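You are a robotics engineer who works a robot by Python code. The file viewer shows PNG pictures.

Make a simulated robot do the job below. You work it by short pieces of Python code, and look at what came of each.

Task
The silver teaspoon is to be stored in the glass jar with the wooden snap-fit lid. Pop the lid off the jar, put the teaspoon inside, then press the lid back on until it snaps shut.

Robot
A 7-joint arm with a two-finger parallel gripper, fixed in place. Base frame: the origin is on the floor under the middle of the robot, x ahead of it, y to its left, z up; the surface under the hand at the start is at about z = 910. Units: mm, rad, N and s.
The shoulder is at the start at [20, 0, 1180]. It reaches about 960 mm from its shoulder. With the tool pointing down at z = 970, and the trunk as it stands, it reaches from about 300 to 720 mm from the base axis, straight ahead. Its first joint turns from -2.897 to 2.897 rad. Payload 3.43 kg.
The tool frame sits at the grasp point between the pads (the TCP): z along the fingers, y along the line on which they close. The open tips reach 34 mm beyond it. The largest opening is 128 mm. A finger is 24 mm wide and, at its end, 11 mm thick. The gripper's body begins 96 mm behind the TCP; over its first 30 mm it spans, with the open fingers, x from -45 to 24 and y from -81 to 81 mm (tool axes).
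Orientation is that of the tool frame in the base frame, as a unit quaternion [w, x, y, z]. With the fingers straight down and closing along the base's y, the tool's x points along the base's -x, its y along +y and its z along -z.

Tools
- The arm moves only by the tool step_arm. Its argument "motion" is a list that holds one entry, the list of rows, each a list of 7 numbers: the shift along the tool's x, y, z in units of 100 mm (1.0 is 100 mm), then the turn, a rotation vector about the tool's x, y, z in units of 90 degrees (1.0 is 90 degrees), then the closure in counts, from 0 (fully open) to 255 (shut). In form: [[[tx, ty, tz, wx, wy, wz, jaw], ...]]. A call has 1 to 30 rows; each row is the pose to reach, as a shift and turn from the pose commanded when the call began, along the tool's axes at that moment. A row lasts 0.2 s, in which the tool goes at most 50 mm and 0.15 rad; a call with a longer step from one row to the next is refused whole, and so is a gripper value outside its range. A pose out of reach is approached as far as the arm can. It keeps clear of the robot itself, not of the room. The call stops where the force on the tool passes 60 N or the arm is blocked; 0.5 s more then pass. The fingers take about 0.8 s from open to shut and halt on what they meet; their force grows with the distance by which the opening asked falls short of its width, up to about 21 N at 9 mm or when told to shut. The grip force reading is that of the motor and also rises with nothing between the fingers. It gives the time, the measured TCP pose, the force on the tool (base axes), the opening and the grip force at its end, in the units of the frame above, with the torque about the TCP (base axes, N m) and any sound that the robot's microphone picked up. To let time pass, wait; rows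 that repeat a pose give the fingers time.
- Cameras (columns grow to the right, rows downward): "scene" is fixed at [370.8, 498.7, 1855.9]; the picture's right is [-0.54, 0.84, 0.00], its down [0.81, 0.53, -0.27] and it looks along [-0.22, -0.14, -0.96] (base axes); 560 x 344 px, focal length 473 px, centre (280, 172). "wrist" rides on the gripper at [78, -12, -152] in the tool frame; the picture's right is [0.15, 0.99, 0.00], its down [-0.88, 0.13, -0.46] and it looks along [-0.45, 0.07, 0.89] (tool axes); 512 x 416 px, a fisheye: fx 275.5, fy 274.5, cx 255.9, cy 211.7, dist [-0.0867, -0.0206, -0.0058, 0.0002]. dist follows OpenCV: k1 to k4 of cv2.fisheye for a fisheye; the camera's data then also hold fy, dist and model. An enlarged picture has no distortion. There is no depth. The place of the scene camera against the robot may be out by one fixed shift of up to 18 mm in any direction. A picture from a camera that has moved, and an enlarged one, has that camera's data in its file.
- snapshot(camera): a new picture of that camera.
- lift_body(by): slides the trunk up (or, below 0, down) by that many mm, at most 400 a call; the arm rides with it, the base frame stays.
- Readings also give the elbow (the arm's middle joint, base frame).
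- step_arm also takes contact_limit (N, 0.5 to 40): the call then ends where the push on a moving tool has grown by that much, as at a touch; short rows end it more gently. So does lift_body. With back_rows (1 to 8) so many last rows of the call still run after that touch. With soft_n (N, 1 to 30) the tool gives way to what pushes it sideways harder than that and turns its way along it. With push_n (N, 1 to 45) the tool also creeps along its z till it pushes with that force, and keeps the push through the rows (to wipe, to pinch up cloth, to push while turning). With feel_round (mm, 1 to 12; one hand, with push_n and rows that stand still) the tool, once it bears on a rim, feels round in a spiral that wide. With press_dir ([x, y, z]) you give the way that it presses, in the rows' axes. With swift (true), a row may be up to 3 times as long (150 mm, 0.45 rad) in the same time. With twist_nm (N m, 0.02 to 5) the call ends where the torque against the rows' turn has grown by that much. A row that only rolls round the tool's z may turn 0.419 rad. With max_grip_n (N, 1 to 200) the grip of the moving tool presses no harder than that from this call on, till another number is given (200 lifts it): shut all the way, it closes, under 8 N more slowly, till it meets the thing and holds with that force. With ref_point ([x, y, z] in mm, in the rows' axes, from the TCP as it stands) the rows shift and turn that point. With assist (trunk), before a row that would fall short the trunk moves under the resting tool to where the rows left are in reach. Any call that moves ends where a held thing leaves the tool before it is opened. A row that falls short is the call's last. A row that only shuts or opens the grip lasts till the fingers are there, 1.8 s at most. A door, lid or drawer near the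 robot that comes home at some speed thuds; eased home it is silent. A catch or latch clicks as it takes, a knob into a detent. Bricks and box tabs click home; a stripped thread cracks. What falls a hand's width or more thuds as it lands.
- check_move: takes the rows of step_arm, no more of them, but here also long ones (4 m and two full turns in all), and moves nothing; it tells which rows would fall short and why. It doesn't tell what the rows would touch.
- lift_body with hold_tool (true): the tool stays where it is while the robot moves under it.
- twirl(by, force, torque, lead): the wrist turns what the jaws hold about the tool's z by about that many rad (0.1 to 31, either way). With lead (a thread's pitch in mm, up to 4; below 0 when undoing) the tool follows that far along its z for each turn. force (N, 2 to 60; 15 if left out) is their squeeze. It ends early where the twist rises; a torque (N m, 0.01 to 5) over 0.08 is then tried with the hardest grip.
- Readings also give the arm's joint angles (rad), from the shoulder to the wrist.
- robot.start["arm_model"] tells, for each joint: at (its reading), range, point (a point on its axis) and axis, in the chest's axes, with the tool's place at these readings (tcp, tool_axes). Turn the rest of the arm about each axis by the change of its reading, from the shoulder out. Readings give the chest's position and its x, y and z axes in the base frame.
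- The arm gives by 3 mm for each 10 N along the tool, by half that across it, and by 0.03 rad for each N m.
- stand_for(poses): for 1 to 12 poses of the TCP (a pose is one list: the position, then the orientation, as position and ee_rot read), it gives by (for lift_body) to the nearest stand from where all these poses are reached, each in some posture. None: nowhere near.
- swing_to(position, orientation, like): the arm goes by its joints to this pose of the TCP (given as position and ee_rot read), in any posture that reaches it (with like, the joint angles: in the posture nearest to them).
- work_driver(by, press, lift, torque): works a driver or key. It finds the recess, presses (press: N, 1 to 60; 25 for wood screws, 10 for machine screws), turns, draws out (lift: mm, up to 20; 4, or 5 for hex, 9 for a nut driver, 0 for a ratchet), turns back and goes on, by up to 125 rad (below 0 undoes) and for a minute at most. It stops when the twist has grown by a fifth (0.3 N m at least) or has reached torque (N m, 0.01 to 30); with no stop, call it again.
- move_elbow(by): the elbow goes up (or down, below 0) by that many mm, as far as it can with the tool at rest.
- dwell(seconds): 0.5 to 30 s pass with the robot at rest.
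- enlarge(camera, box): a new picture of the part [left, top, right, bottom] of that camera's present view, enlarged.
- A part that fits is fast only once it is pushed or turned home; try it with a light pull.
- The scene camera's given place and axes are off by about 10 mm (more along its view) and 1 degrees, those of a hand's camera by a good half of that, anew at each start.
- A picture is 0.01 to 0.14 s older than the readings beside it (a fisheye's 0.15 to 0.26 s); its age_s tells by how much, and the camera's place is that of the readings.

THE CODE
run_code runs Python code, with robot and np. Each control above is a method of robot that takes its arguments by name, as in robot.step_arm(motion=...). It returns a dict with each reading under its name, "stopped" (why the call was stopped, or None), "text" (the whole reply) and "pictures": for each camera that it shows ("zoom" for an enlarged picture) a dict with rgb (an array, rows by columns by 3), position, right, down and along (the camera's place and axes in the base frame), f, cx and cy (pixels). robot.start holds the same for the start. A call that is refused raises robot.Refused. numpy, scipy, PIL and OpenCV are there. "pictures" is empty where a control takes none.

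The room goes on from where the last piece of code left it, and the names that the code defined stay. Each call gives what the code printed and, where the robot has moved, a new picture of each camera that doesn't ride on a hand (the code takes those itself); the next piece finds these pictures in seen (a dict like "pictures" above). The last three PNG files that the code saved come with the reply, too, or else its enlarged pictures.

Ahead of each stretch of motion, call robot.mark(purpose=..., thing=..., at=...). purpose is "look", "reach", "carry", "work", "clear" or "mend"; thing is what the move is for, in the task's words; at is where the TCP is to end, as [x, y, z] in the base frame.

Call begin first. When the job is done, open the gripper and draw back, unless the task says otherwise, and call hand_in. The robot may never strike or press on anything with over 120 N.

Request:
begin()

```text
The code runs in /workdir/runs/start0.
t: 0.0
position: [121.7, 406.6, 1336.8]
ee_rot: [0.0, 0.0, 1.0, 0.0]
wrist_force: [0.6, -0.1, -0.6]
wrist_torque: [0.02, -0.01, 0.03]
gripper_width: 127.8
grip_force: 0.1
joint angles: [-1.133, 0.096, 0.216, 1.428, -0.021, 1.62, 1.347]
elbow: [46.0, 66.1, 1535.2]
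trunk travel left (down, up): [-244.0, 81.0]
chest position: [-0.6, -0.0, 1180.0]
chest axes: [[1.0, -0.0002, 0.0], [0.0002, 1.0, 0.0], [0.0, 0.0, 1.0]]
at 0 s; pictures: scene
```

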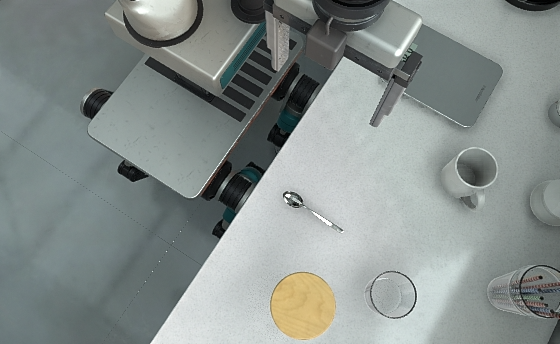

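```python
print(robot.start.keys())
print(robot.start['arm_model'])
p=robot.start['pictures']['scene']
print({k:v for k,v in p.items() if k!='rgb'})
from PIL import Image
r=robot.enlarge(camera='scene',box=[250,240,440,344]); Image.fromarray(r['pictures']['zoom']['rgb']).save('a.png'); print(r['text'])
r2=robot.enlarge(camera='scene',box=[265,175,365,245]); Image.fromarray(r2['pictures']['zoom']['rgb']).save('b.png')
w=robot.snapshot(camera='wrist'); print(w['text']); Image.fromarray(w['pictures']['wrist']['rgb']).resize((1024,832),Image.LANCZOS).save('c.png')
print({k:v for k,v in w['pictures']['wrist'].items() if k!='rgb'})
print({k:v for k,v in r['pictures']['zoom'].items() if k!='rgb'})
```

```text
dict_keys(['stopped', 'text', 't', 'position', 'ee_rot', 'wrist_force', 'wrist_torque', 'gripper_width', 'grip_force', 'joint angles', 'elbow', 'trunk travel left (down, up)', 'chest position', 'chest axes', 'pictures', 'arm_model'])
{'at': [-1.13307, 0.09669, 0.21712, 1.42768, -0.02077, 1.61897, 1.34792], 'range': [[-2.86234, 2.86234], [-1.46608, 2.05949], [-2.56563, 2.56563], [0.03491, 2.56563], [-2.86234, 2.86234], [-2.00713, 2.00713], [-3.00197, 3.00197]], 'point': [[20.0, 0.0, -150.0], [20.0, 0.0, 0.0], [24.4, 9.4, 107.5], [42.5, 66.5, 354.9], [67.6, 173.7, 396.3], [120.0, 405.6, 407.9], [120.0, 405.6, 337.9]], 'axis': [[0.0, 0.0, -1.0], [-0.9057, 0.4239, 0.0], [0.0409, 0.0875, 0.9953], [-0.9754, 0.2197, 0.0208], [0.2204, 0.9742, 0.0486], [-0.9753, 0.2207, 0.0], [0.0001, 0.0004, -1.0]], 'slides': [False, False, False, False, False, False, False], 'tcp': [120.1, 405.7, 156.9], 'tool_axes': [[-1.0, -0.0003, -0.0001], [-0.0003, 1.0, 0.0004], [0.0001, 0.0004, -1.0]]}
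{'position': array([ 370.8,  498.7, 1855.9]), 'right': array([-0.5448,  0.8386,  0.    ]), 'down': array([ 0.8085,  0.5252, -0.2655]), 'along': array([-0.2226, -0.1446, -0.9641]), 'f': 472.6, 'cx': 280.0, 'cy': 172.0, 'age_s': 0.022}
2.95 times; it has an f, cx and cy of its own
taken
{'position': array([  42.9,  395.3, 1489.7]), 'right': array([-1.458e-01,  9.893e-01, -1.000e-04]), 'down': array([0.8805, 0.1298, 0.4559]), 'along': array([ 0.451 ,  0.0664, -0.89  ]), 'f': 275.5, 'cx': 255.9, 'cy': 211.7, 'fy': 274.5, 'dist': array([-0.0867, -0.0206, -0.0058,  0.0002]), 'model': 'fisheye', 'age_s': 0.262}
{'position': array([ 370.8,  498.7, 1855.9]), 'right': array([-0.5448,  0.8386,  0.    ]), 'down': array([ 0.8085,  0.5252, -0.2655]), 'along': array([-0.2226, -0.1446, -0.9641]), 'f': 1392.8, 'cx': 88.4, 'cy': -162.9, 'age_s': 0.022}
at 0 s; pictures: a.png, b.png, c.png
```

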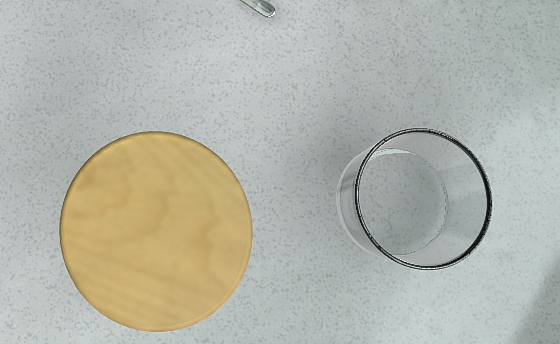

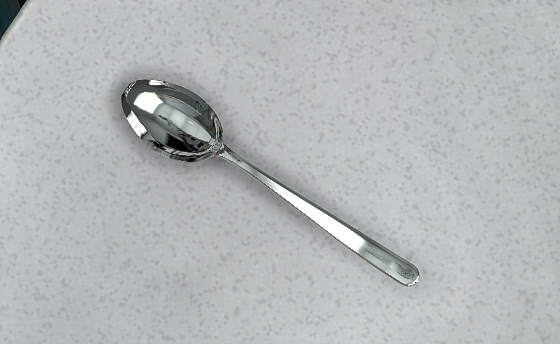

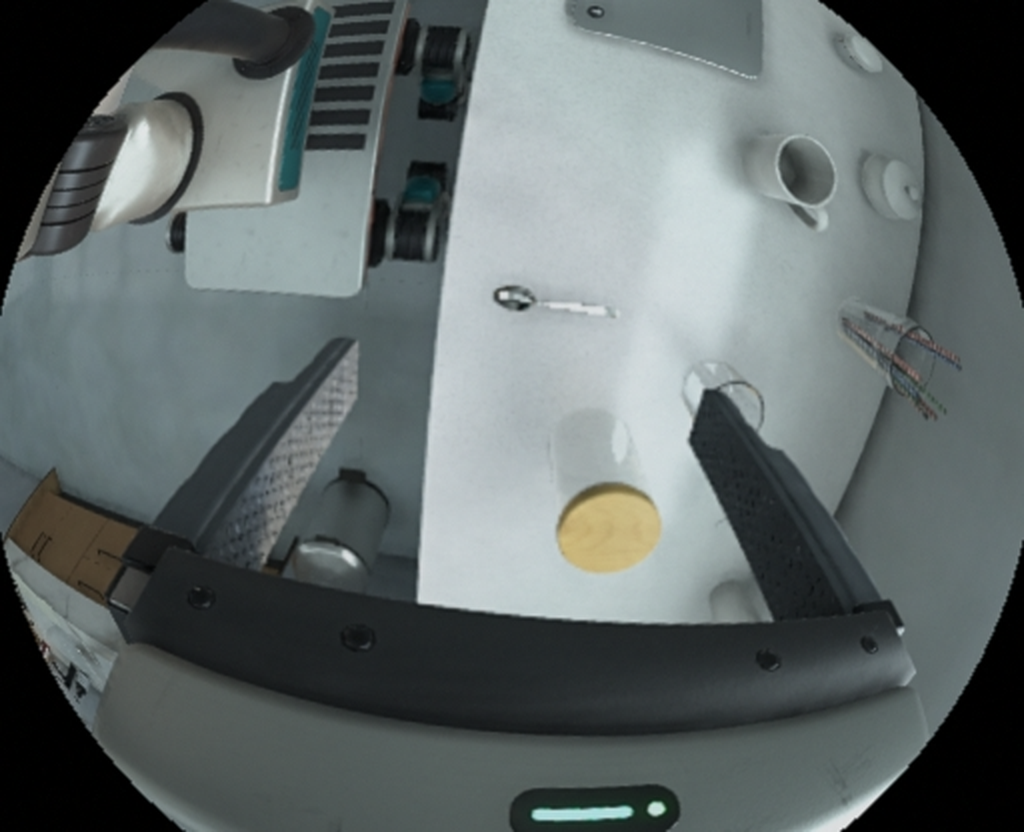

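```python
import cv2
def zoom(cam,box,name=None):
    r=robot.enlarge(camera=cam,box=box); z=r['pictures']['zoom']
    if name:
        im=Image.fromarray(z['rgb']); im.resize((im.width*2,im.height*2),Image.LANCZOS).save(name)
    return z
def ray(p,u,v):
    if p.get('model')=='fisheye' :
        K=np.array([[p['f'],0,p['cx']],[0,p['fy'],p['cy']],[0,0,1.]])
        x,y=cv2.fisheye.undistortPoints(np.array([[[u,v]]],float),K,np.array(p['dist'],float))[0,0]
    else:
        x=(u-p['cx'])/p['f']; y=(v-p['cy'])/p.get('fy',p['f'])
    d=x*np.array(p['right'])+y*np.array(p['down'])+np.array(p['along'])
    return np.array(p['position'],float), d/np.linalg.norm(d)
def onz(p,u,v,z):
    o,d=ray(p,u,v); return o+d*(z-o[2])/d[2]
def proj(p,P):
    P=np.atleast_2d(P)-np.array(p['position'])
    c=np.stack([P@np.array(p['right']),P@np.array(p['down']),P@np.array(p['along'])],1)
    if p.get('model')=='fisheye':
        K=np.array([[p['f'],0,p['cx']],[0,p['fy'],p['cy']],[0,0,1.]])
        return cv2.fisheye.projectPoints(c[None],np.zeros(3),np.zeros(3),K,np.array(p['dist'],float))[0][0]
    return np.stack([p['cx']+p['f']*c[:,0]/c[:,2],p['cy']+p.get('fy',p['f'])*c[:,1]/c[:,2]],1)
def tri(rays):
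    A=np.zeros((3,3));b=np.zeros(3)
    for o,d in rays:
        M=np.eye(3)-np.outer(d,d);A+=M;b+=M@o
    P=np.linalg.solve(A,b)
    return P,[np.linalg.norm(np.cross(P-o,d)) for o,d in rays]
w0=w['pictures']['wrist']
wj0=zoom('wrist',[245,195,361,295],'a.png')
ws0=zoom('wrist',[235,115,321,185],'b.png')
sj0=zoom('scene',[245,267,361,344],'c.png')
ss0=r2['pictures']['zoom']
for z in (wj0,ws0,sj0): print({k:(v if k!='rgb' else v.shape) for k,v in z.items()})
```

```text
{'position': array([  42.9,  395.3, 1489.7]), 'right': array([-1.458e-01,  9.893e-01, -1.000e-04]), 'down': array([0.8805, 0.1298, 0.4559]), 'along': array([ 0.451 ,  0.0664, -0.89  ]), 'f': 1094.6, 'cx': 44.8, 'cy': 105.8, 'age_s': 0.262, 'rgb': (512, 512, 3)}
{'position': array([  42.9,  395.3, 1489.7]), 'right': array([-1.458e-01,  9.893e-01, -1.000e-04]), 'down': array([0.8805, 0.1298, 0.4559]), 'along': array([ 0.451 ,  0.0664, -0.89  ]), 'f': 1519.3, 'cx': 122.0, 'cy': 620.7, 'age_s': 0.262, 'rgb': (512, 512, 3)}
{'position': array([ 370.8,  498.7, 1855.9]), 'right': array([-0.5448,  0.8386,  0.    ]), 'down': array([ 0.8085,  0.5252, -0.2655]), 'along': array([-0.2226, -0.1446, -0.9641]), 'f': 2111.2, 'cx': 177.2, 'cy': -424.4, 'age_s': 0.022, 'rgb': (344, 560, 3)}
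at 0 s; pictures: a.png, b.png, c.png
```

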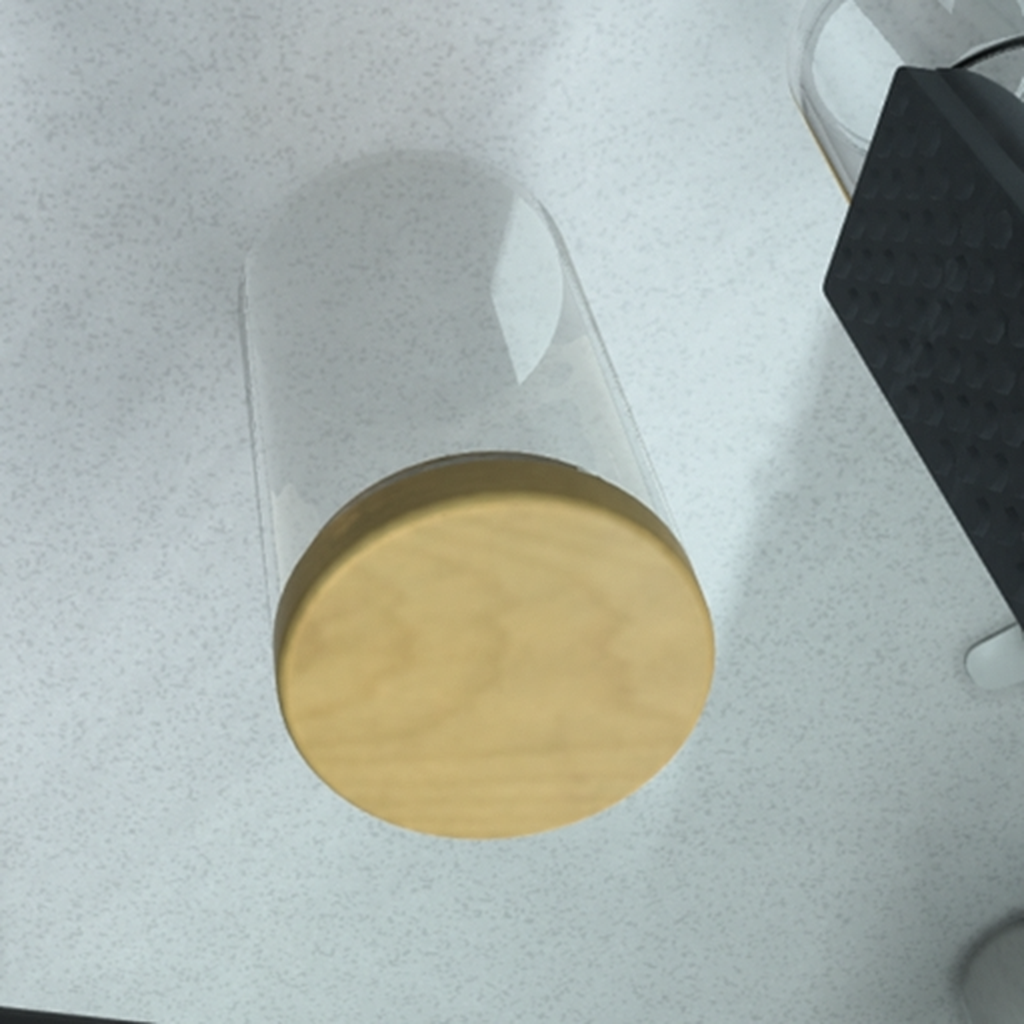

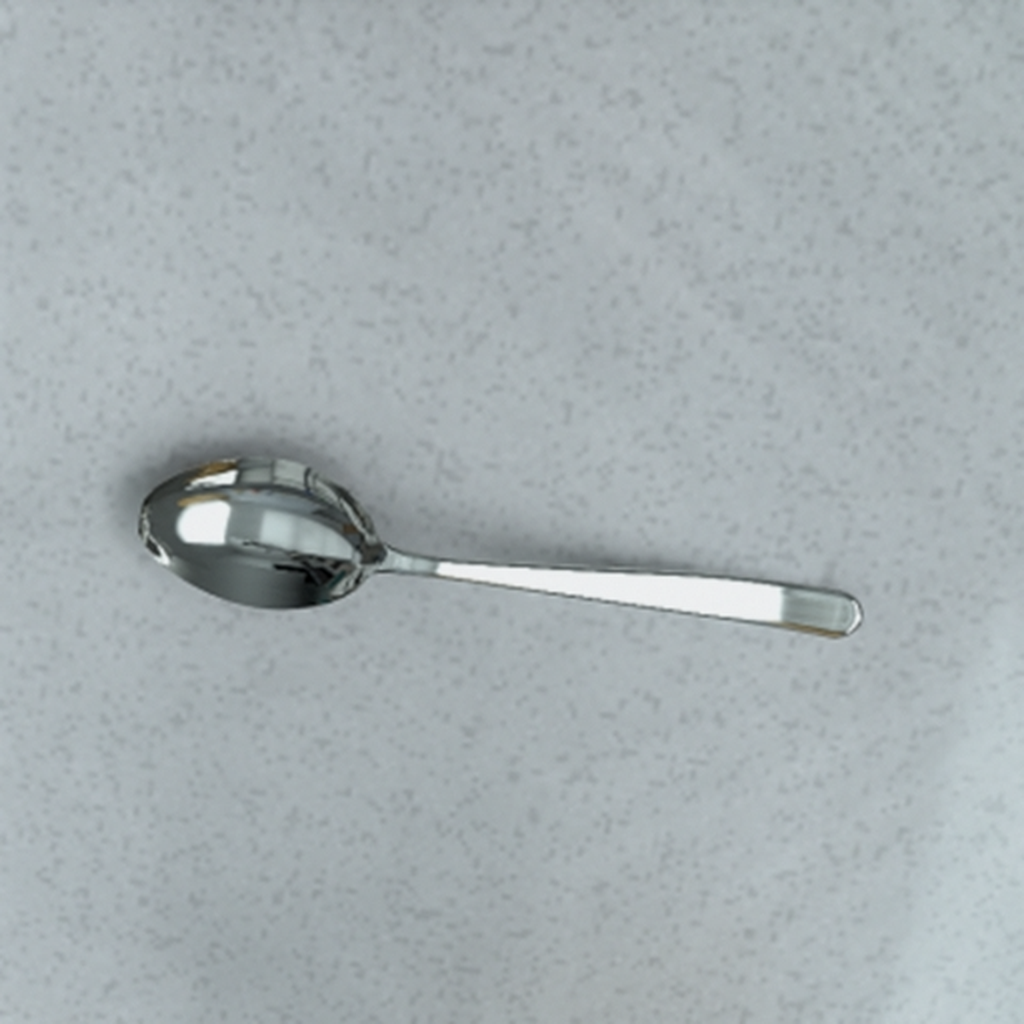

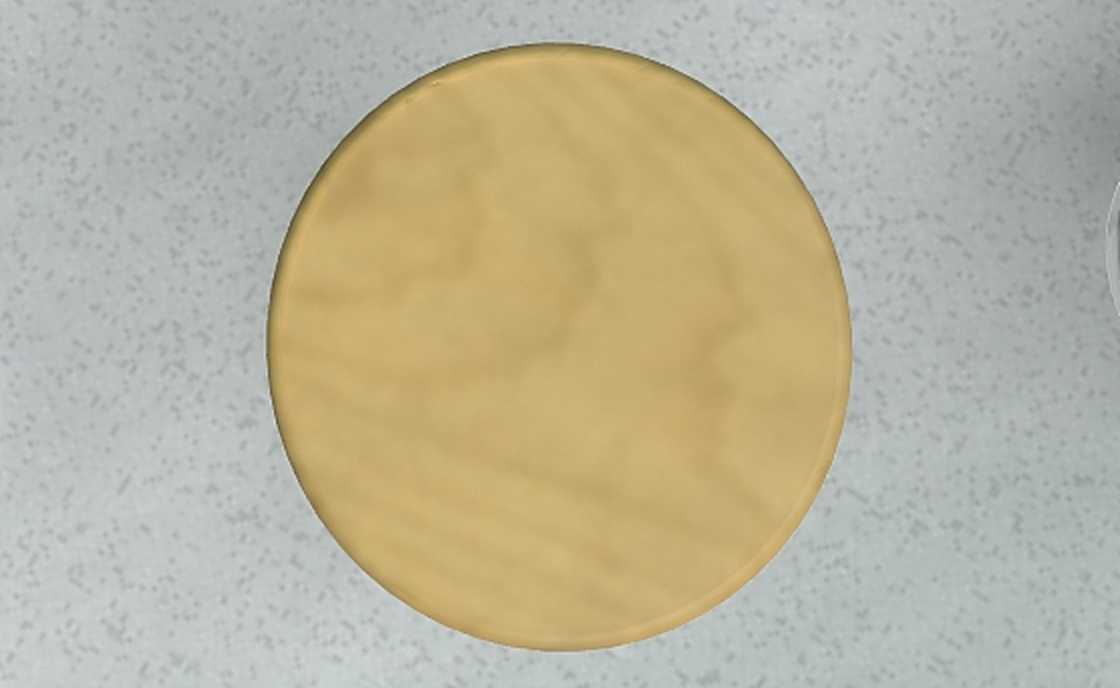

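```python
print('spoon tip', tri([ray(ws0,139/2,523/2),ray(ss0,126,86)]), onz(ws0,139/2,523/2,918), onz(ss0,126,86,918))
print('spoon end', tri([ray(ws0,863/2,617/2),ray(ss0,418,281)]), onz(ws0,863/2,617/2,912), onz(ss0,418,281,912))
print('spoon neck', tri([ray(ws0,385/2,558/2),ray(ss0,221,149)]), onz(ws0,385/2,558/2,918), onz(ss0,221,149,918))
print('lid', tri([ray(wj0,497/2,670/2),ray(sj0,559/2,347/2)]))
def fitc(P):
    P=np.array(P);A=np.c_[2*P[:,:2],np.ones(len(P))];s=np.linalg.lstsq(A,(P[:,:2]**2).sum(1),rcond=None)[0]
    r=np.sqrt(s[2]+s[0]**2+s[1]**2);return s[:2].round(1),round(r,1),np.std(np.linalg.norm(P[:,:2]-s[:2],axis=1)).round(2)
for z in (1060,1070,1080,1090,1100):
    print(z,fitc([onz(wj0,u/2,v/2,z) for u,v in [(278,680),(714,650),(480,838),(515,492),(350,802),(620,793),(350,547),(650,543)]]),fitc([onz(sj0,u/2,v/2,z) for u,v in [(267,345),(851,345),(557,42),(562,651)]]))
print('base',fitc([onz(wj0,u/2,v/2,912) for u,v in [(243,280),(260,226),(320,170),(410,149),(490,167),(540,205),(565,265)]]))
print('glass',onz(p,387,294,910),onz(p,393,294,1010))
print('edge',onz(p,150,344,910),onz(p,343,57,910), onz(w0,210,295,910),onz(w0,243,5,910))
print('mug',onz(p,462,180,910),'board',onz(p,470,127,910),onz(p,503,68,910),onz(p,405,92,910),'straws',onz(p,505,290,910))
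```

```text
spoon tip (array([185.70403716, 392.1073506 , 919.51331814]), [np.float64(4.218321347595898), np.float64(4.218321347595869)]) [184.92005974 396.17460126 918.        ] [186.44833712 387.83173216 918.        ]
spoon end (array([186.45053124, 534.49858453, 908.29726579]), [np.float64(3.6789436813780383), np.float64(3.6789436813782532)]) [184.05955247 536.98494199 912.        ] [188.8337871  531.06556467 912.        ]
spoon neck (array([186.08580858, 439.07524845, 918.10841085]), [np.float64(4.321775411212549), np.float64(4.321775411212724)]) [184.71314665 443.17321558 918.        ] [187.46219073 434.97831688 918.        ]
lid (array([ 354.88022117,  534.62418388, 1083.36258996]), [np.float64(2.833681929727314), np.float64(2.833681929727382)])
1060 (array([372.9, 544.7]), np.float64(53.2), np.float64(0.66)) (array([354.6, 532.4]), np.float64(53.1), np.float64(0.09))
1070 (array([365.2, 541.2]), np.float64(52.0), np.float64(0.64)) (array([354.8, 532. ]), np.float64(52.4), np.float64(0.09))
1080 (array([357.5, 537.7]), np.float64(50.8), np.float64(0.63)) (array([355. , 531.6]), np.float64(51.7), np.float64(0.09))
1090 (array([349.9, 534.2]), np.float64(49.5), np.float64(0.61)) (array([355.2, 531.1]), np.float64(51.1), np.float64(0.09))
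1100 (array([342.2, 530.8]), np.float64(48.3), np.float64(0.6)) (array([355.4, 530.7]), np.float64(50.4), np.float64(0.09))
base (array([349.7, 535.9]), np.float64(49.1), np.float64(0.45))
glass [245.0920556 664.3532987 910.       ] [ 252.71596969  655.56187091 1010.        ]
edge [568.33009311 334.49942264 910.        ] [-146.54127071  329.80433069  910.        ] [633.71855207 343.98453449 910.        ] [-152.33888178  338.60363166  910.        ]
mug [-38.10786606 681.55132303 910.        ] board [-151.7216095   642.30996439  910.        ] [-315.99286895  640.24420815  910.        ] [-147.40738103  486.66059025  910.        ] straws [113.66298834 852.84849544 910.        ]
at 0 s; pictures: none, as the robot has not moved
```

```python
from scipy.spatial.transform import Rotation as Ro, Slerp
from scipy.interpolate import PchipInterpolator
def q2R(q): return Ro.from_quat([q[1],q[2],q[3],q[0]])
def R2q(R): q=R.as_quat(); return [float(q[3]),float(q[0]),float(q[1]),float(q[2])]
R0=q2R([0,0,1,0])
def ori(yaw,tilt=0):  # tilt>0: fingers point toward tool -x (away from camera)
    return Ro.from_euler('z',yaw,degrees=True)*R0*Ro.from_euler('y',-tilt,degrees=True)
cur={'p':np.array(robot.start['position'],float),'R':q2R(robot.start['ee_rot']),'jaw':0}
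def rows_for(poses):
    out=[]
    for P,R,j in poses:
        t=cur['R'].inv().apply(np.array(P)-cur['p'])/100
        wv=(cur['R'].inv()*R).as_rotvec()/(np.pi/2)
        out.append([float(x) for x in (*t,*wv,j)])
    return out
def path(way,vmax=40,wmax=0.125,nmin=2):
    pts=[(cur['p'],cur['R'],cur['jaw'])]+[(np.array(a,float),b,c) for a,b,c in way]
    s=[0]
    for a,b in zip(pts[:-1],pts[1:]):
        s.append(s[-1]+max(np.linalg.norm(b[0]-a[0])/vmax,(a[1].inv()*b[1]).magnitude()/wmax,0.3))
    s=np.array(s)
    fp=PchipInterpolator(s,np.array([a[0] for a in pts])); fr=Slerp(s,Ro.concatenate([a[1] for a in pts]))
    n=max(nmin,int(np.ceil(s[-1]))+1)
    while True:
        v=np.ones(n); 
        if n>=3: v[0]=.5; v[-1]=.4
        if n>=6: v[1]=.85; v[-2]=.75
        u=np.minimum(np.cumsum(v)/v.sum()*s[-1],s[-1])
        ps=[(fp(x),fr(x),int(round(np.interp(x,s,[a[2] for a in pts])))) for x in u]
        al=[pts[0]]+ps
        if all(np.linalg.norm(b[0]-a[0])<min(49,vmax*1.25) and (a[1].inv()*b[1]).magnitude()<0.147 for a,b in zip(al[:-1],al[1:])): return ps
        n+=1
log=[]
def run(poses,**kw):
    r=robot.step_arm(motion=[rows_for(poses)],**kw); log.append(r)
    if r['stopped'] or 'push_n' in kw or 'soft_n' in kw:
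        cur['p']=np.array(r['position'],float); cur['R']=q2R(r['ee_rot'])
    else:
        cur['p']=np.array(poses[-1][0],float); cur['R']=poses[-1][1]
    cur['jaw']=poses[-1][2]
    print(r['text']); return r
def chk(poses): 
    r=robot.check_move(motion=[rows_for(poses)]); print(r['text']); return r
print(ori(90,50).as_matrix().round(2))
ps=path([((350,535,1165),ori(90),0)]); print(len(ps)); chk(ps)
def sf(l):
    r=robot.stand_for(poses=[[*map(float,P),*R2q(R)] for P,R in l]); print(r['text'])
sf([((350,535,1165),ori(90)),((315,412,955),ori(90))])
for a in (45,55,60): sf([((185,445,942),ori(90,a))])
for yw,b in ((90,0),(90,-10),(90,-15),(150,-15),(150,-20),(0,-15)): print(yw,b); sf([((350,535,1190),ori(yw,b)),((350,535,1010),ori(yw,b))])
f0a=zoom('wrist',[120,155,206,241],'a.png'); f0b=zoom('wrist',[325,180,411,266],'b.png'); sg0=zoom('scene',[250,0,440,135],'c.png')
```

```text
[[-0.   -1.    0.  ]
 [-0.64  0.    0.77]
 [-0.77  0.   -0.64]]
14
every row is in reach
by: 0.0
by: 0.0
by: 0.0
by: 0.0
90 0
by: None
90 -10
by: None
90 -15
by: None
150 -15
by: None
150 -20
by: None
0 -15
by: None
at 0 s; pictures: scene, a.png, b.png, c.png
```

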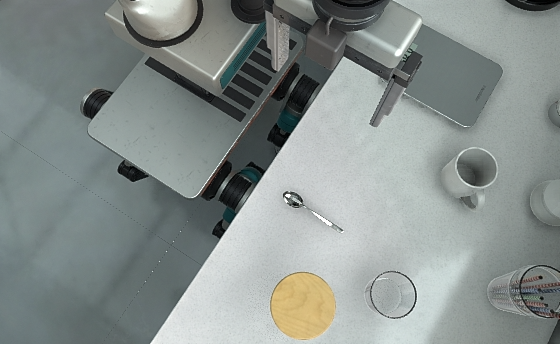

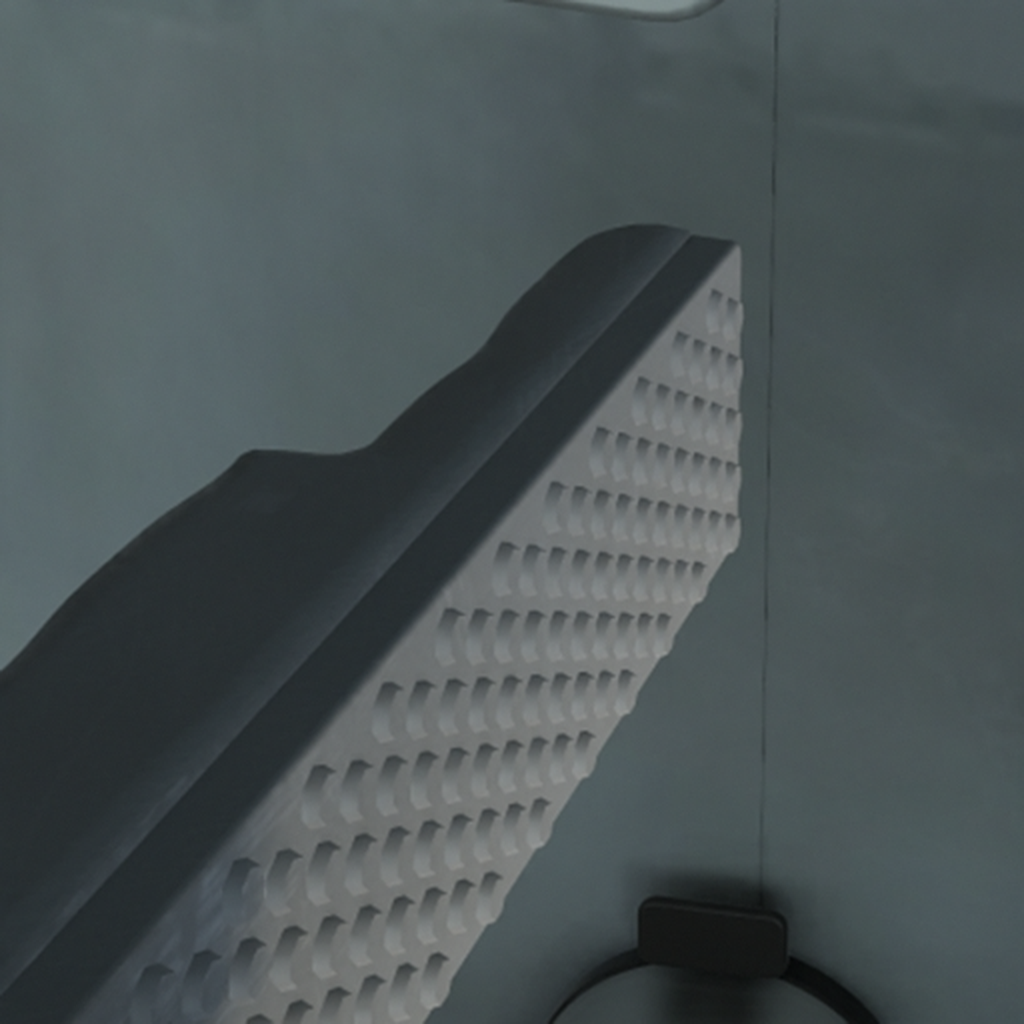

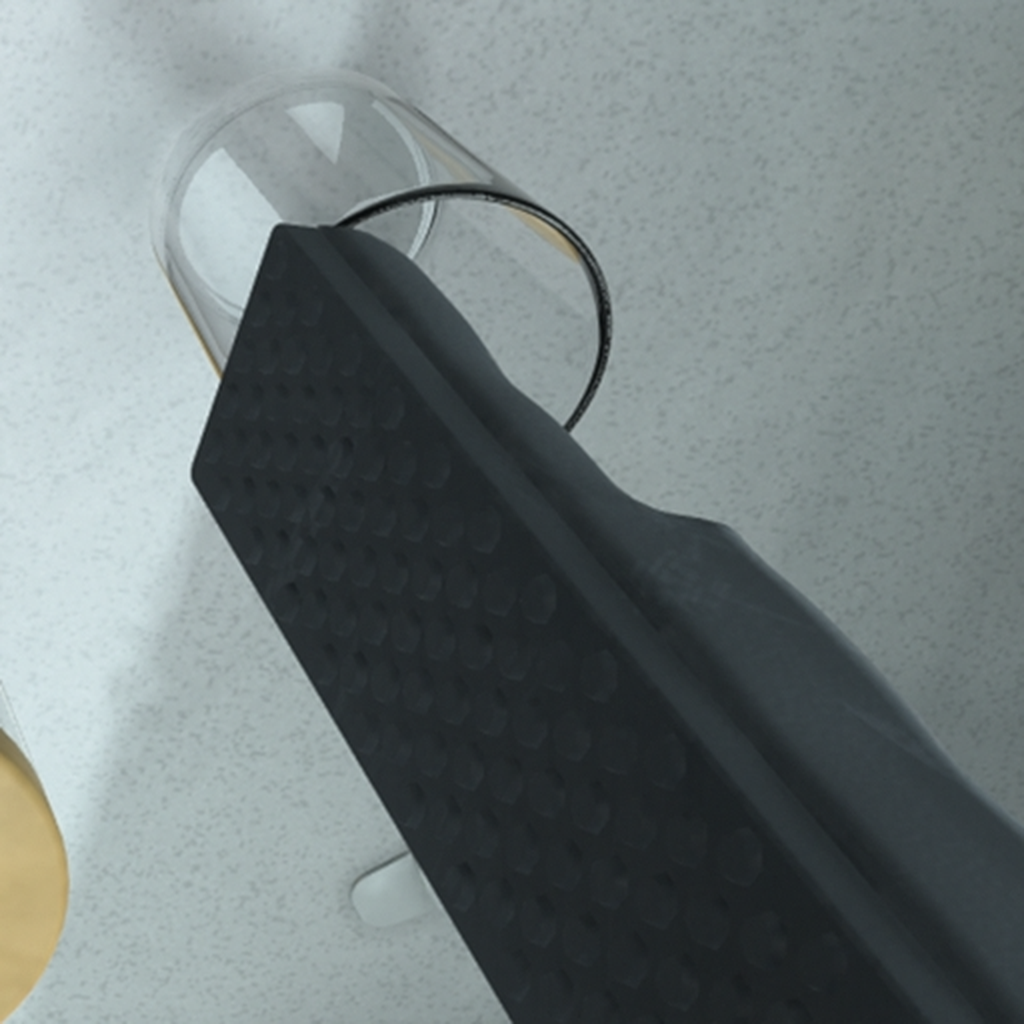

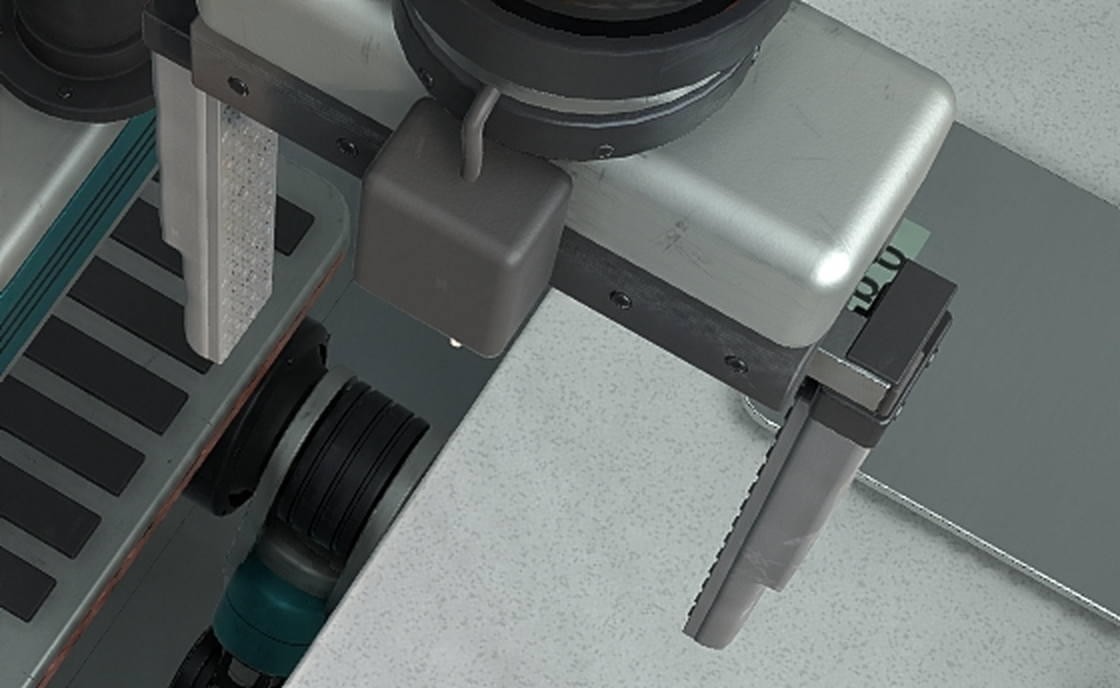

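```python
for z in (1010,1100,1165,1190,1220):
    print(z); sf([((350,535,z),ori(90))]); chk([((350,535,z),ori(90),0)])
for yw,b in ((90,-10),(150,-15),(170,-15)):
    print(yw,b); chk([((350,535,1190),ori(yw,b),0),((350,535,1010),ori(yw,b),0)])
T=lambda v: cur['p']+cur['R'].apply(v)
print(proj(f0a,T([[12,-64,34],[-12,-64,34]]))*2, proj(f0b,T([[12,64,34],[-12,64,34]]))*2)
print(proj(sg0,T([[-12,-64,34],[12,-64,34],[-12,64,34]]))*2)
```

```text
1010
by: 0.0
every row is in reach
1100
by: 0.0
every row is in reach
1165
by: 0.0
every row is in reach
1190
by: None
every row is in reach
1220
by: None
every row is in reach
90 -10
every row is in reach
150 -15
every row is in reach
170 -15
every row is in reach
[[657.62009582 206.66076389]
 [657.23218326 508.82416366]] [[157.03941686 184.21273568]
 [ 75.96832728 440.05397032]]
[[221.94046669 374.68950938]
 [273.29260388 302.93749974]
 [659.83065657 633.32388059]]
at 0 s; pictures: scene
```

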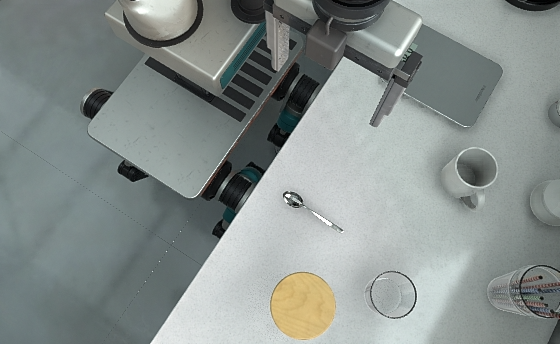

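```python
pose0=(np.array(robot.start['position']),q2R(robot.start['ee_rot']))
# extra still pictures of the table for calibration
tab0=[zoom('wrist',b) for b in ([215,195,301,281],[225,110,311,196],[290,110,376,196],[215,215,301,301],[280,215,366,301],[240,30,326,116])]
robot.mark(purpose='reach',thing='wooden lid',at=[349,531,1165])
r=run(path([((349,531,1165),ori(90),0)]))
pose1=(np.array(r['position']),q2R(r['ee_rot']))
def snap(name='a.png'):
    z=robot.snapshot(camera='wrist')['pictures']['wrist']; Image.fromarray(z['rgb']).resize((1024,832),Image.LANCZOS).save(name); return z
w1=snap()
```

```text
t: 3.4
position: [348.6, 530.2, 1164.5]
ee_rot: [0.001, -0.707, 0.707, -0.001]
wrist_force: [-0.1, -1.1, 0.2]
wrist_torque: [0.0, 0.01, -0.02]
gripper_width: 127.8
grip_force: 0.1
joint angles: [-0.86, 0.766, 0.337, 0.934, -0.236, 1.471, -0.438]
elbow: [191.2, 215.6, 1415.3]
joints allow a turn about the tool's z of: [3.665, -2.793]
trunk travel left (down, up): [-244.0, 81.0]
chest position: [-0.6, -0.1, 1180.0]
chest axes: [[1.0, 0.0, 0.0], [0.0, 1.0, 0.0001], [0.0, -0.0001, 1.0]]
at 3 s; pictures: scene, a.png
```

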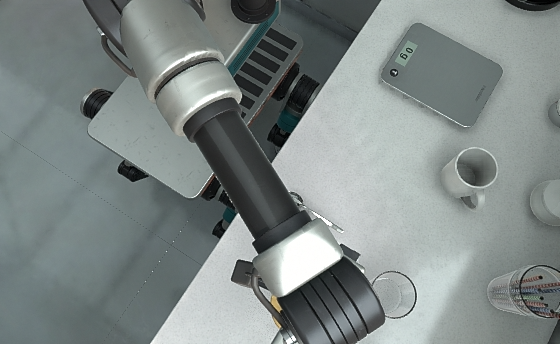

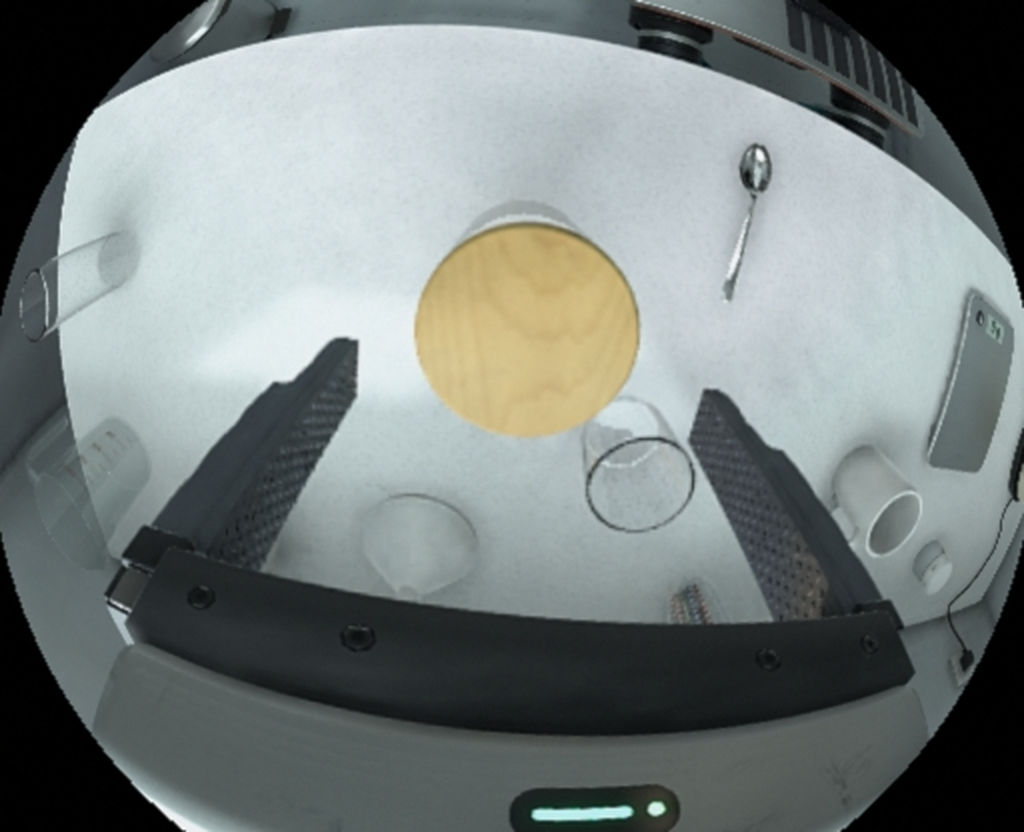

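```python
wj1=zoom('wrist',[198,95,328,225],'a.png')
ws1=zoom('wrist',[330,65,420,155],'b.png')
tab1=[zoom('wrist',b) for b in ([130,40,216,126],[215,25,301,111],[290,40,376,126],[315,110,401,196],[370,90,456,176],[120,90,206,176],[190,215,276,301])]
print({k:v for k,v in w1.items() if k!='rgb'})
def ortho(pc,x0,x1,y0,y1,z=910,s=3):
    xs=np.arange(x0,x1,1/s); ys=np.arange(y0,y1,1/s)
    X,Y=np.meshgrid(xs,ys,indexing='ij')
    uv=proj(pc,np.c_[X.ravel(),Y.ravel(),np.full(X.size,z)]).reshape(*X.shape,2).astype(np.float32)-0.5
    return cv2.remap(pc['rgb'],uv[...,0],uv[...,1],cv2.INTER_CUBIC)
A=ortho(ws0,130,260,370,560);B=ortho(ws1,130,260,370,560)
Image.fromarray(np.vstack([A,B])).save('c.png')
```

```text
{'position': array([ 356.6,  454.2, 1318.4]), 'right': array([-0.9893, -0.1455, -0.0019]), 'down': array([-0.1305,  0.8816,  0.4535]), 'along': array([-0.0643,  0.4489, -0.8912]), 'f': 275.5, 'cx': 255.9, 'cy': 211.7, 'fy': 274.5, 'dist': array([-0.0867, -0.0206, -0.0058,  0.0002]), 'model': 'fisheye', 'age_s': 0.233}
at 3 s; pictures: a.png, b.png, c.png
```

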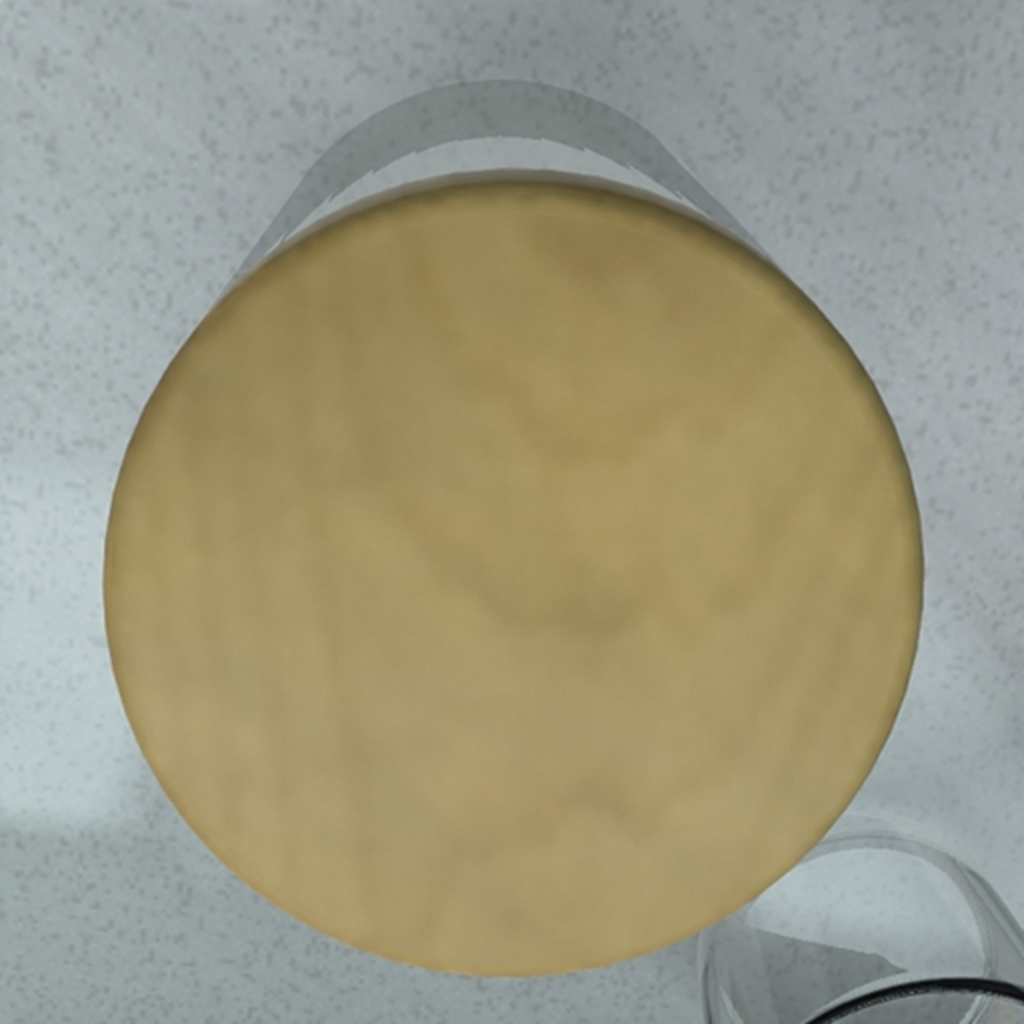

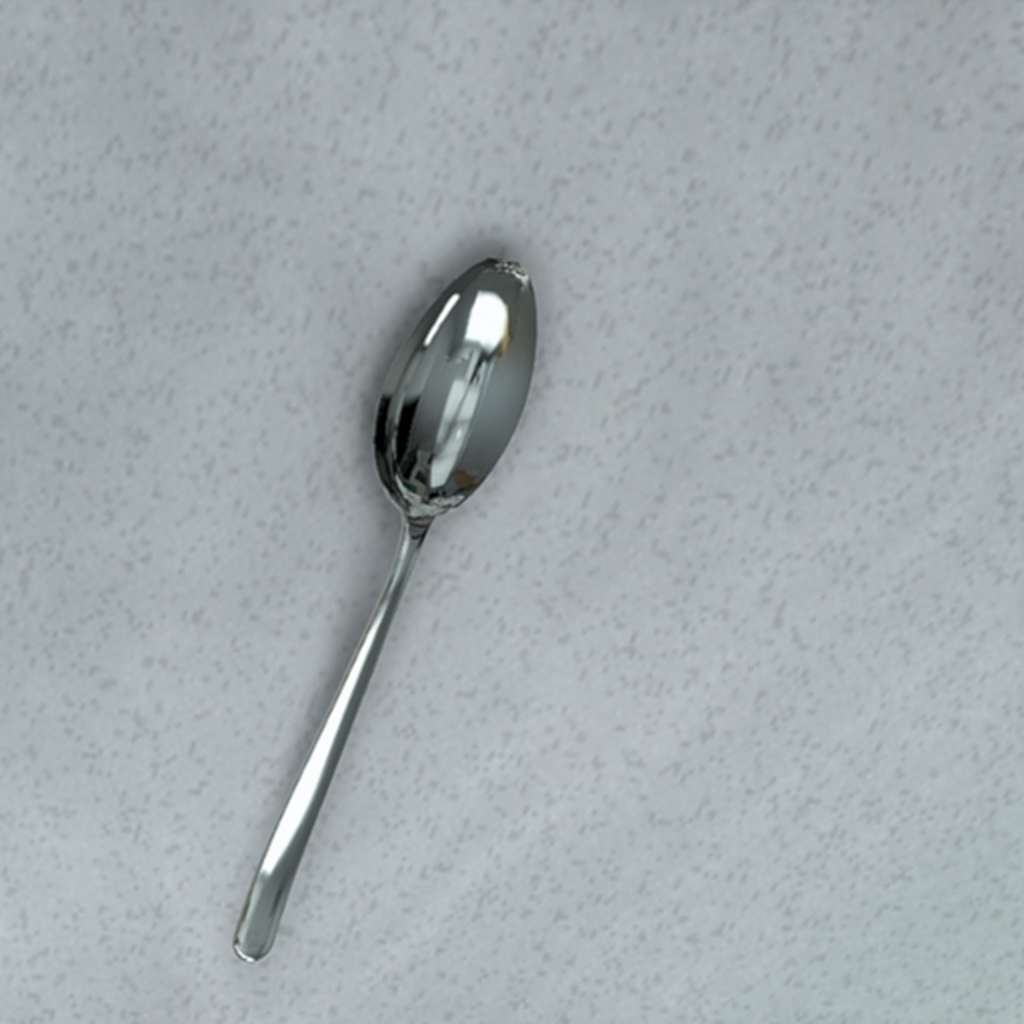

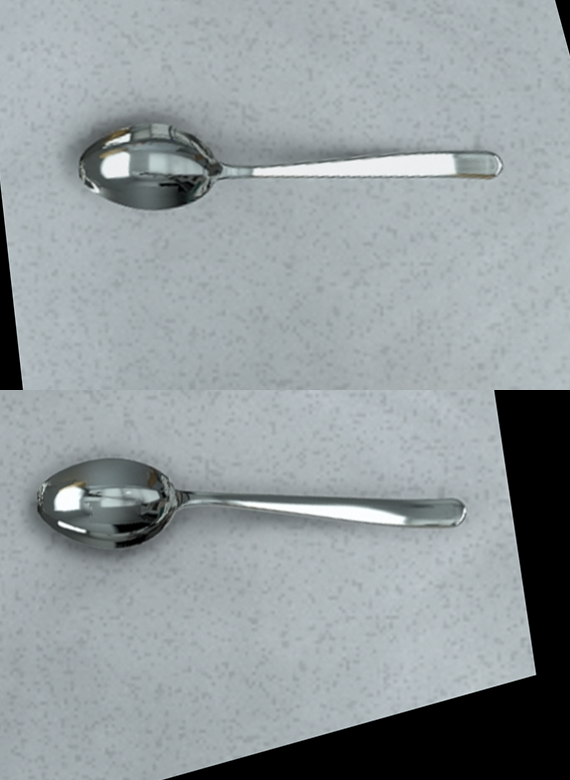

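```python
from scipy.optimize import least_squares
def hp(im):
    g=cv2.cvtColor(im,cv2.COLOR_RGB2GRAY).astype(np.float32)
    return np.clip(cv2.GaussianBlur(g,(0,0),0.9)-cv2.GaussianBlur(g,(0,0),4),-10,10), g>5
def matches(La,Lb,box=(0,620,350,800),S=2,W=24,M=50,thr=0.6):
    out=[]
    Oa=[hp(ortho(a,*box,s=S)) for a in La]; Ob=[hp(ortho(b,*box,s=S)) for b in Lb]
    for a,(A,ma) in zip(La,Oa):
        for b,(B,mb) in zip(Lb,Ob):
            for i in range(W+M,A.shape[0]-W-M,50):
                for j in range(W+M,A.shape[1]-W-M,50):
                    if not ma[i-W:i+W,j-W:j+W].all() or not mb[i,j]: continue
                    c=cv2.matchTemplate(B[i-W-M:i+W+M,j-W-M:j+W+M],A[i-W:i+W,j-W:j+W],cv2.TM_CCOEFF_NORMED)
                    _,mx,_,(u,v)=cv2.minMaxLoc(c)
                    if mx<thr or min(u,v)<1 or max(u,v)>=2*M: continue
                    c2=c.copy(); c2[max(0,v-5):v+6,max(0,u-5):u+6]=0
                    if c2.max()>0.65*mx: continue
                    du=.5*(c[v,u-1]-c[v,u+1])/(c[v,u-1]-2*mx+c[v,u+1]); dv=.5*(c[v-1,u]-c[v+1,u])/(c[v-1,u]-2*mx+c[v+1,u])
                    Pa=[box[0]+i/S,box[2]+j/S,910]; Pb=[Pa[0]+(v+dv-M)/S,Pa[1]+(u+du-M)/S,910]
                    out.append((a,proj(a,Pa)[0],b,proj(b,Pb)[0]))
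    return out
M01=matches(tab0+[ws0],tab1+[ws1]); print(len(M01))
def corr(pc,x=None):
    x=cal if x is None else x
    Rm=np.array([pc['right'],pc['down'],pc['along']]).T
    q=dict(pc); q['position']=np.array(pc['position'])+Rm@x[:3]
    Rn=Rm@Ro.from_rotvec(x[3:6]).as_matrix(); q['right'],q['down'],q['along']=Rn.T; return q
T0=lambda v: pose0[0]+pose0[1].apply(v)
def res(x,fw=1.):
    e=[]
    for a,ua,b,ub in M01: e+=list((onz(corr(a,x),*ua,x[6])-onz(corr(b,x),*ub,x[6]))[:2]/0.5)
    hw=x[7]; 
    e+=list(fw*(proj(corr(f0a,x),T0([[12,-hw,34],[-12,-hw,34]]))*2-[[741,241],[739,548]]).ravel()/6)
    e+=list(fw*(proj(corr(f0b,x),T0([[12,hw,34],[-12,hw,34]]))*2-[[275,223],[190,475]]).ravel()/6)
    e+=list(x[:3]/5)+list(x[3:6]/0.01)+[(x[6]-910)/5,(hw-64)/1]
    return np.array(e)
for fw in (0,1):
    s=least_squares(res,[0,0,0,0,0,0,910,64],loss='soft_l1',x_scale=[1,1,1,.002,.002,.002,1,1],args=(fw,)); print(s.x.round(4),np.std(s.fun[:-16])*.5,s.fun[-16:].round(1))
cal=s.x
```

```text
345
[-6.626500e+00 -4.241900e+00 -9.618800e+00 -5.700000e-03 -1.420000e-02
 -1.150000e-02  9.071317e+02  6.400000e+01] 1.970284927517479 [ 0.   0.   0.  -0.  -0.   0.  -0.   0.  -1.3 -0.8 -1.9 -0.6 -1.4 -1.1
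 -0.6  0. ]
[-4.582700e+00 -3.192400e+00 -9.737800e+00 -3.500000e-03 -1.690000e-02
 -3.400000e-03  9.109532e+02  6.881550e+01] 1.9663977239391213 [ 0.7  1.8  0.6 -1.9  0.2  1.5  0.5 -0.1 -0.9 -0.6 -1.9 -0.4 -1.7 -0.3
  0.2  4.8]
at 3 s; pictures: none, as the robot has not moved
```

```python
e=np.linalg.norm(s.fun[:-16].reshape(-1,2),axis=1)*.5; print(np.percentile(e,[25,50,75,90,95,99]))
M01=[m for m,k in zip(M01,e) if k<1.5]
P=np.array([onz(m[0],*m[1],910) for m in M01]); print(len(M01),P.min(0),P.max(0))
def res(x,fw=1.,sg=2.):
    e=[]
    for a,ua,b,ub in M01[::2]: e+=list((onz(corr(a,x),*ua,x[6])-onz(corr(b,x),*ub,x[6]))[:2]/sg)
    hw=x[7]; 
    e+=list(fw*(proj(corr(f0a,x),T0([[12,-hw,34],[-12,-hw,34]]))*2-[[741,241],[739,548]]).ravel()/4)
    e+=list(fw*(proj(corr(f0b,x),T0([[12,hw,34],[-12,hw,34]]))*2-[[275,223],[190,475]]).ravel()/4)
    e+=list(x[:3]/5)+list(x[3:6]/0.01)+[(x[6]-910)/5,(hw-64)/.5]
    return np.array(e)
L0=[(278,680),(714,650),(480,838),(350,802),(620,793)]
L1=[(104,575),(924,570),(510,977),(200,840),(800,862),(150,400),(880,395),(350,945),(680,937)]
for fw,sg in ((0,.5),(1,.5),(1,2),(1,6)):
    s=least_squares(res,[0,0,0,0,0,0,910,64],x_scale=[1,1,1,.002,.002,.002,1,1],args=(fw,sg)); np.set_printoptions(suppress=True); print(s.x.round(4),np.std(s.fun[:-16])*sg,s.fun[-16:].round(1))
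    cal=s.x
    def rl(y): return [np.linalg.norm(onz(corr(pc),u/2,v/2,y[2])[:2]-y[:2])-y[3] for pc,L in ((wj0,L0),(wj1,L1)) for u,v in L]
    t=least_squares(rl,[350,530,1085,50]); print('  lid',t.x.round(1),np.std(t.fun).round(2))
    print('  spoon',tri([ray(corr(ws0),139/2,523/2),ray(corr(ws1),511/2,260/2)]),tri([ray(corr(ws0),863/2,617/2),ray(corr(ws1),247/2,963/2)]))
```

```text
[ 0.85628819  1.4433186   2.24467137  3.27400911  3.7720001  15.21295445]
183 [111.97298828 387.0091711  910.        ] [361.98023967 587.01668577 910.        ]
[ -1.176    0.8954  -3.3382   0.0077  -0.0199  -0.0107 906.6206  64.    ] 0.5906122220147084 [ 0.  -0.   0.  -0.  -0.  -0.  -0.  -0.  -0.2  0.2 -0.7  0.8 -2.  -1.1
 -0.7  0. ]
  lid [ 345.7  524.5 1089.6   50.4] 1.0
  spoon (array([181.83187704, 381.59895304, 921.02565983]), [np.float64(0.05846500158739862), np.float64(0.05846500158730146)]) (array([181.53592842, 522.95785613, 908.96608298]), [np.float64(0.20382051051199684), np.float64(0.2038205105120272)])
[ -4.6106  -2.0655   1.7548   0.0049  -0.0133  -0.0066 903.7317  65.0383] 0.6192341155412794 [ 0.2 -0.4 -0.6 -1.7 -1.   0.9 -1.6  2.2 -0.9 -0.4  0.4  0.5 -1.3 -0.7
 -1.3  2.1]
  lid [ 347.3  524.6 1084.7   50.4] 1.05
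  spoon (array([182.44662636, 382.75049713, 917.48917969]), [np.float64(0.07159510690005076), np.float64(0.07159510690006117)]) (array([182.37044371, 523.71947189, 906.20883224]), [np.float64(0.18073190470329958), np.float64(0.18073190470319608)])
[ -5.6665  -2.3637   3.8325   0.0038  -0.0096  -0.     906.9262  64.4677] 0.6616444491210357 [ 0.3  0.1 -0.1 -0.2  0.1 -0.9 -0.6  1.1 -1.1 -0.5  0.8  0.4 -1.  -0.
 -0.6  0.9]
  lid [ 347.3  524.4 1086.    49.8] 1.07
  spoon (array([182.21085886, 384.95022253, 920.13231432]), [np.float64(0.1539951001815733), np.float64(0.15399510018160967)]) (array([182.827195  , 524.75914746, 909.46209021]), [np.float64(0.09632139613271556), np.float64(0.09632139613275173)])
[ -6.1093  -2.9604   4.1347   0.0009  -0.0077   0.0004 909.2576  64.3832] 0.6935407288301736 [ 0.3  0.1 -0.1 -0.1  0.2 -1.  -0.5  1.  -1.2 -0.6  0.8  0.1 -0.8  0.
 -0.1  0.8]
  lid [ 347.3  524.3 1087.8   49.4] 0.85
  spoon (array([182.81948447, 385.89241198, 922.00115729]), [np.float64(0.1937076947861842), np.float64(0.19370769478624691)]) (array([183.37113952, 525.05965503, 911.8542625 ]), [np.float64(0.01773393771232745), np.float64(0.01773393771230212)])
at 3 s; pictures: none, as the robot has not moved
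```

```python
def pairstats(M,La,Lb,cc=True):
    for ia,a in enumerate(La):
        for ib,b in enumerate(Lb):
            d=np.array([(onz(corr(a),*ua,cal[6])-onz(corr(b),*ub,cal[6]))[:2] for aa,ua,bb,ub in M if aa is a and bb is b])
            if len(d)>2 and a is not b: print(ia,ib,len(d),np.median(d,0).round(2),(np.median(abs(d-np.median(d,0)),0)*1.48).round(2))
La=tab0+[ws0]; Lb=tab1+[ws1]
Mall=matches(La,Lb); pairstats(Mall,La,Lb)
print('same pose'); pairstats(matches(La[:3],La),La[:3],La); print(); pairstats(matches(Lb[2:4],Lb),Lb[2:4],Lb)
print([(z['f'],z['cx'],z['cy']) for z in La+Lb])
```

```text
0 0 24 [-0.14 -3.59] [0.53 0.47]
0 1 25 [-0.33 -2.32] [0.45 0.58]
0 2 4 [-0.08 -1.57] [0.45 0.05]
0 5 6 [ 0.56 -3.69] [0.03 0.43]
1 2 19 [-0.05 -0.45] [0.64 0.45]
1 3 12 [0.41 0.18] [0.29 0.59]
1 4 16 [-0.22  0.78] [0.68 0.3 ]
1 7 30 [-0.28  0.39] [0.64 0.81]
2 3 23 [0.97 0.59] [0.4  0.73]
2 4 14 [0.59 1.2 ] [0.43 0.31]
2 7 7 [0.26 0.82] [0.11 0.74]
3 0 31 [ 0.34 -3.53] [0.63 0.58]
3 1 16 [-0.1  -2.43] [0.44 0.32]
3 5 9 [ 1.03 -3.77] [0.3  0.38]
5 4 20 [-0.48  1.59] [0.8 0.3]
5 7 10 [-0.49  1.43] [0.47 0.4 ]
6 2 14 [-0.27 -0.71] [0.43 0.39]
6 3 17 [0.28 0.15] [0.41 0.72]
6 4 17 [-0.26  0.6 ] [0.77 0.24]
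6 7 28 [-0.35  0.27] [0.63 0.78]
same pose
0 3 46 [-0.23 -0.21] [0.16 0.12]
0 4 5 [-0.15 -0.16] [0.12 0.03]
1 2 8 [0.14 0.21] [0.14 0.04]
1 6 36 [0.2  0.24] [0.19 0.12]
2 1 8 [-0.15 -0.19] [0.1  0.03]
2 6 11 [0.03 0.19] [0.03 0.03]

0 1 6 [-0.13  0.13] [0.05 0.08]
0 3 5 [-0.07  0.08] [0.03 0.02]
0 4 6 [-0.04  0.06] [0.04 0.04]
0 7 15 [-0.08  0.06] [0.02 0.03]
1 2 5 [ 0.07 -0.09] [0.04 0.02]
1 4 10 [0.02 0.01] [0.01 0.02]
1 7 11 [-0.03  0.01] [0.03 0.01]
[(1578.3, 243.3, 97.4), (1487.9, 183.8, 597.3), (1321.9, -165.1, 581.6), (1536.8, 243.2, -18.7), (1398.9, -122.6, -10.9), (1016.2, 122.4, 886.5), (1519.3, 122.0, 620.7), (908.7, 621.2, 810.6), (1027.3, 245.1, 912.0), (932.2, -89.9, 817.8), (1181.7, -259.4, 561.9), (707.4, -319.5, 559.6), (1171.3, 728.4, 661.1), (1514.4, 393.0, -18.4), (854.7, -241.9, 686.7)]
at 3 s; pictures: none, as the robot has not moved
```

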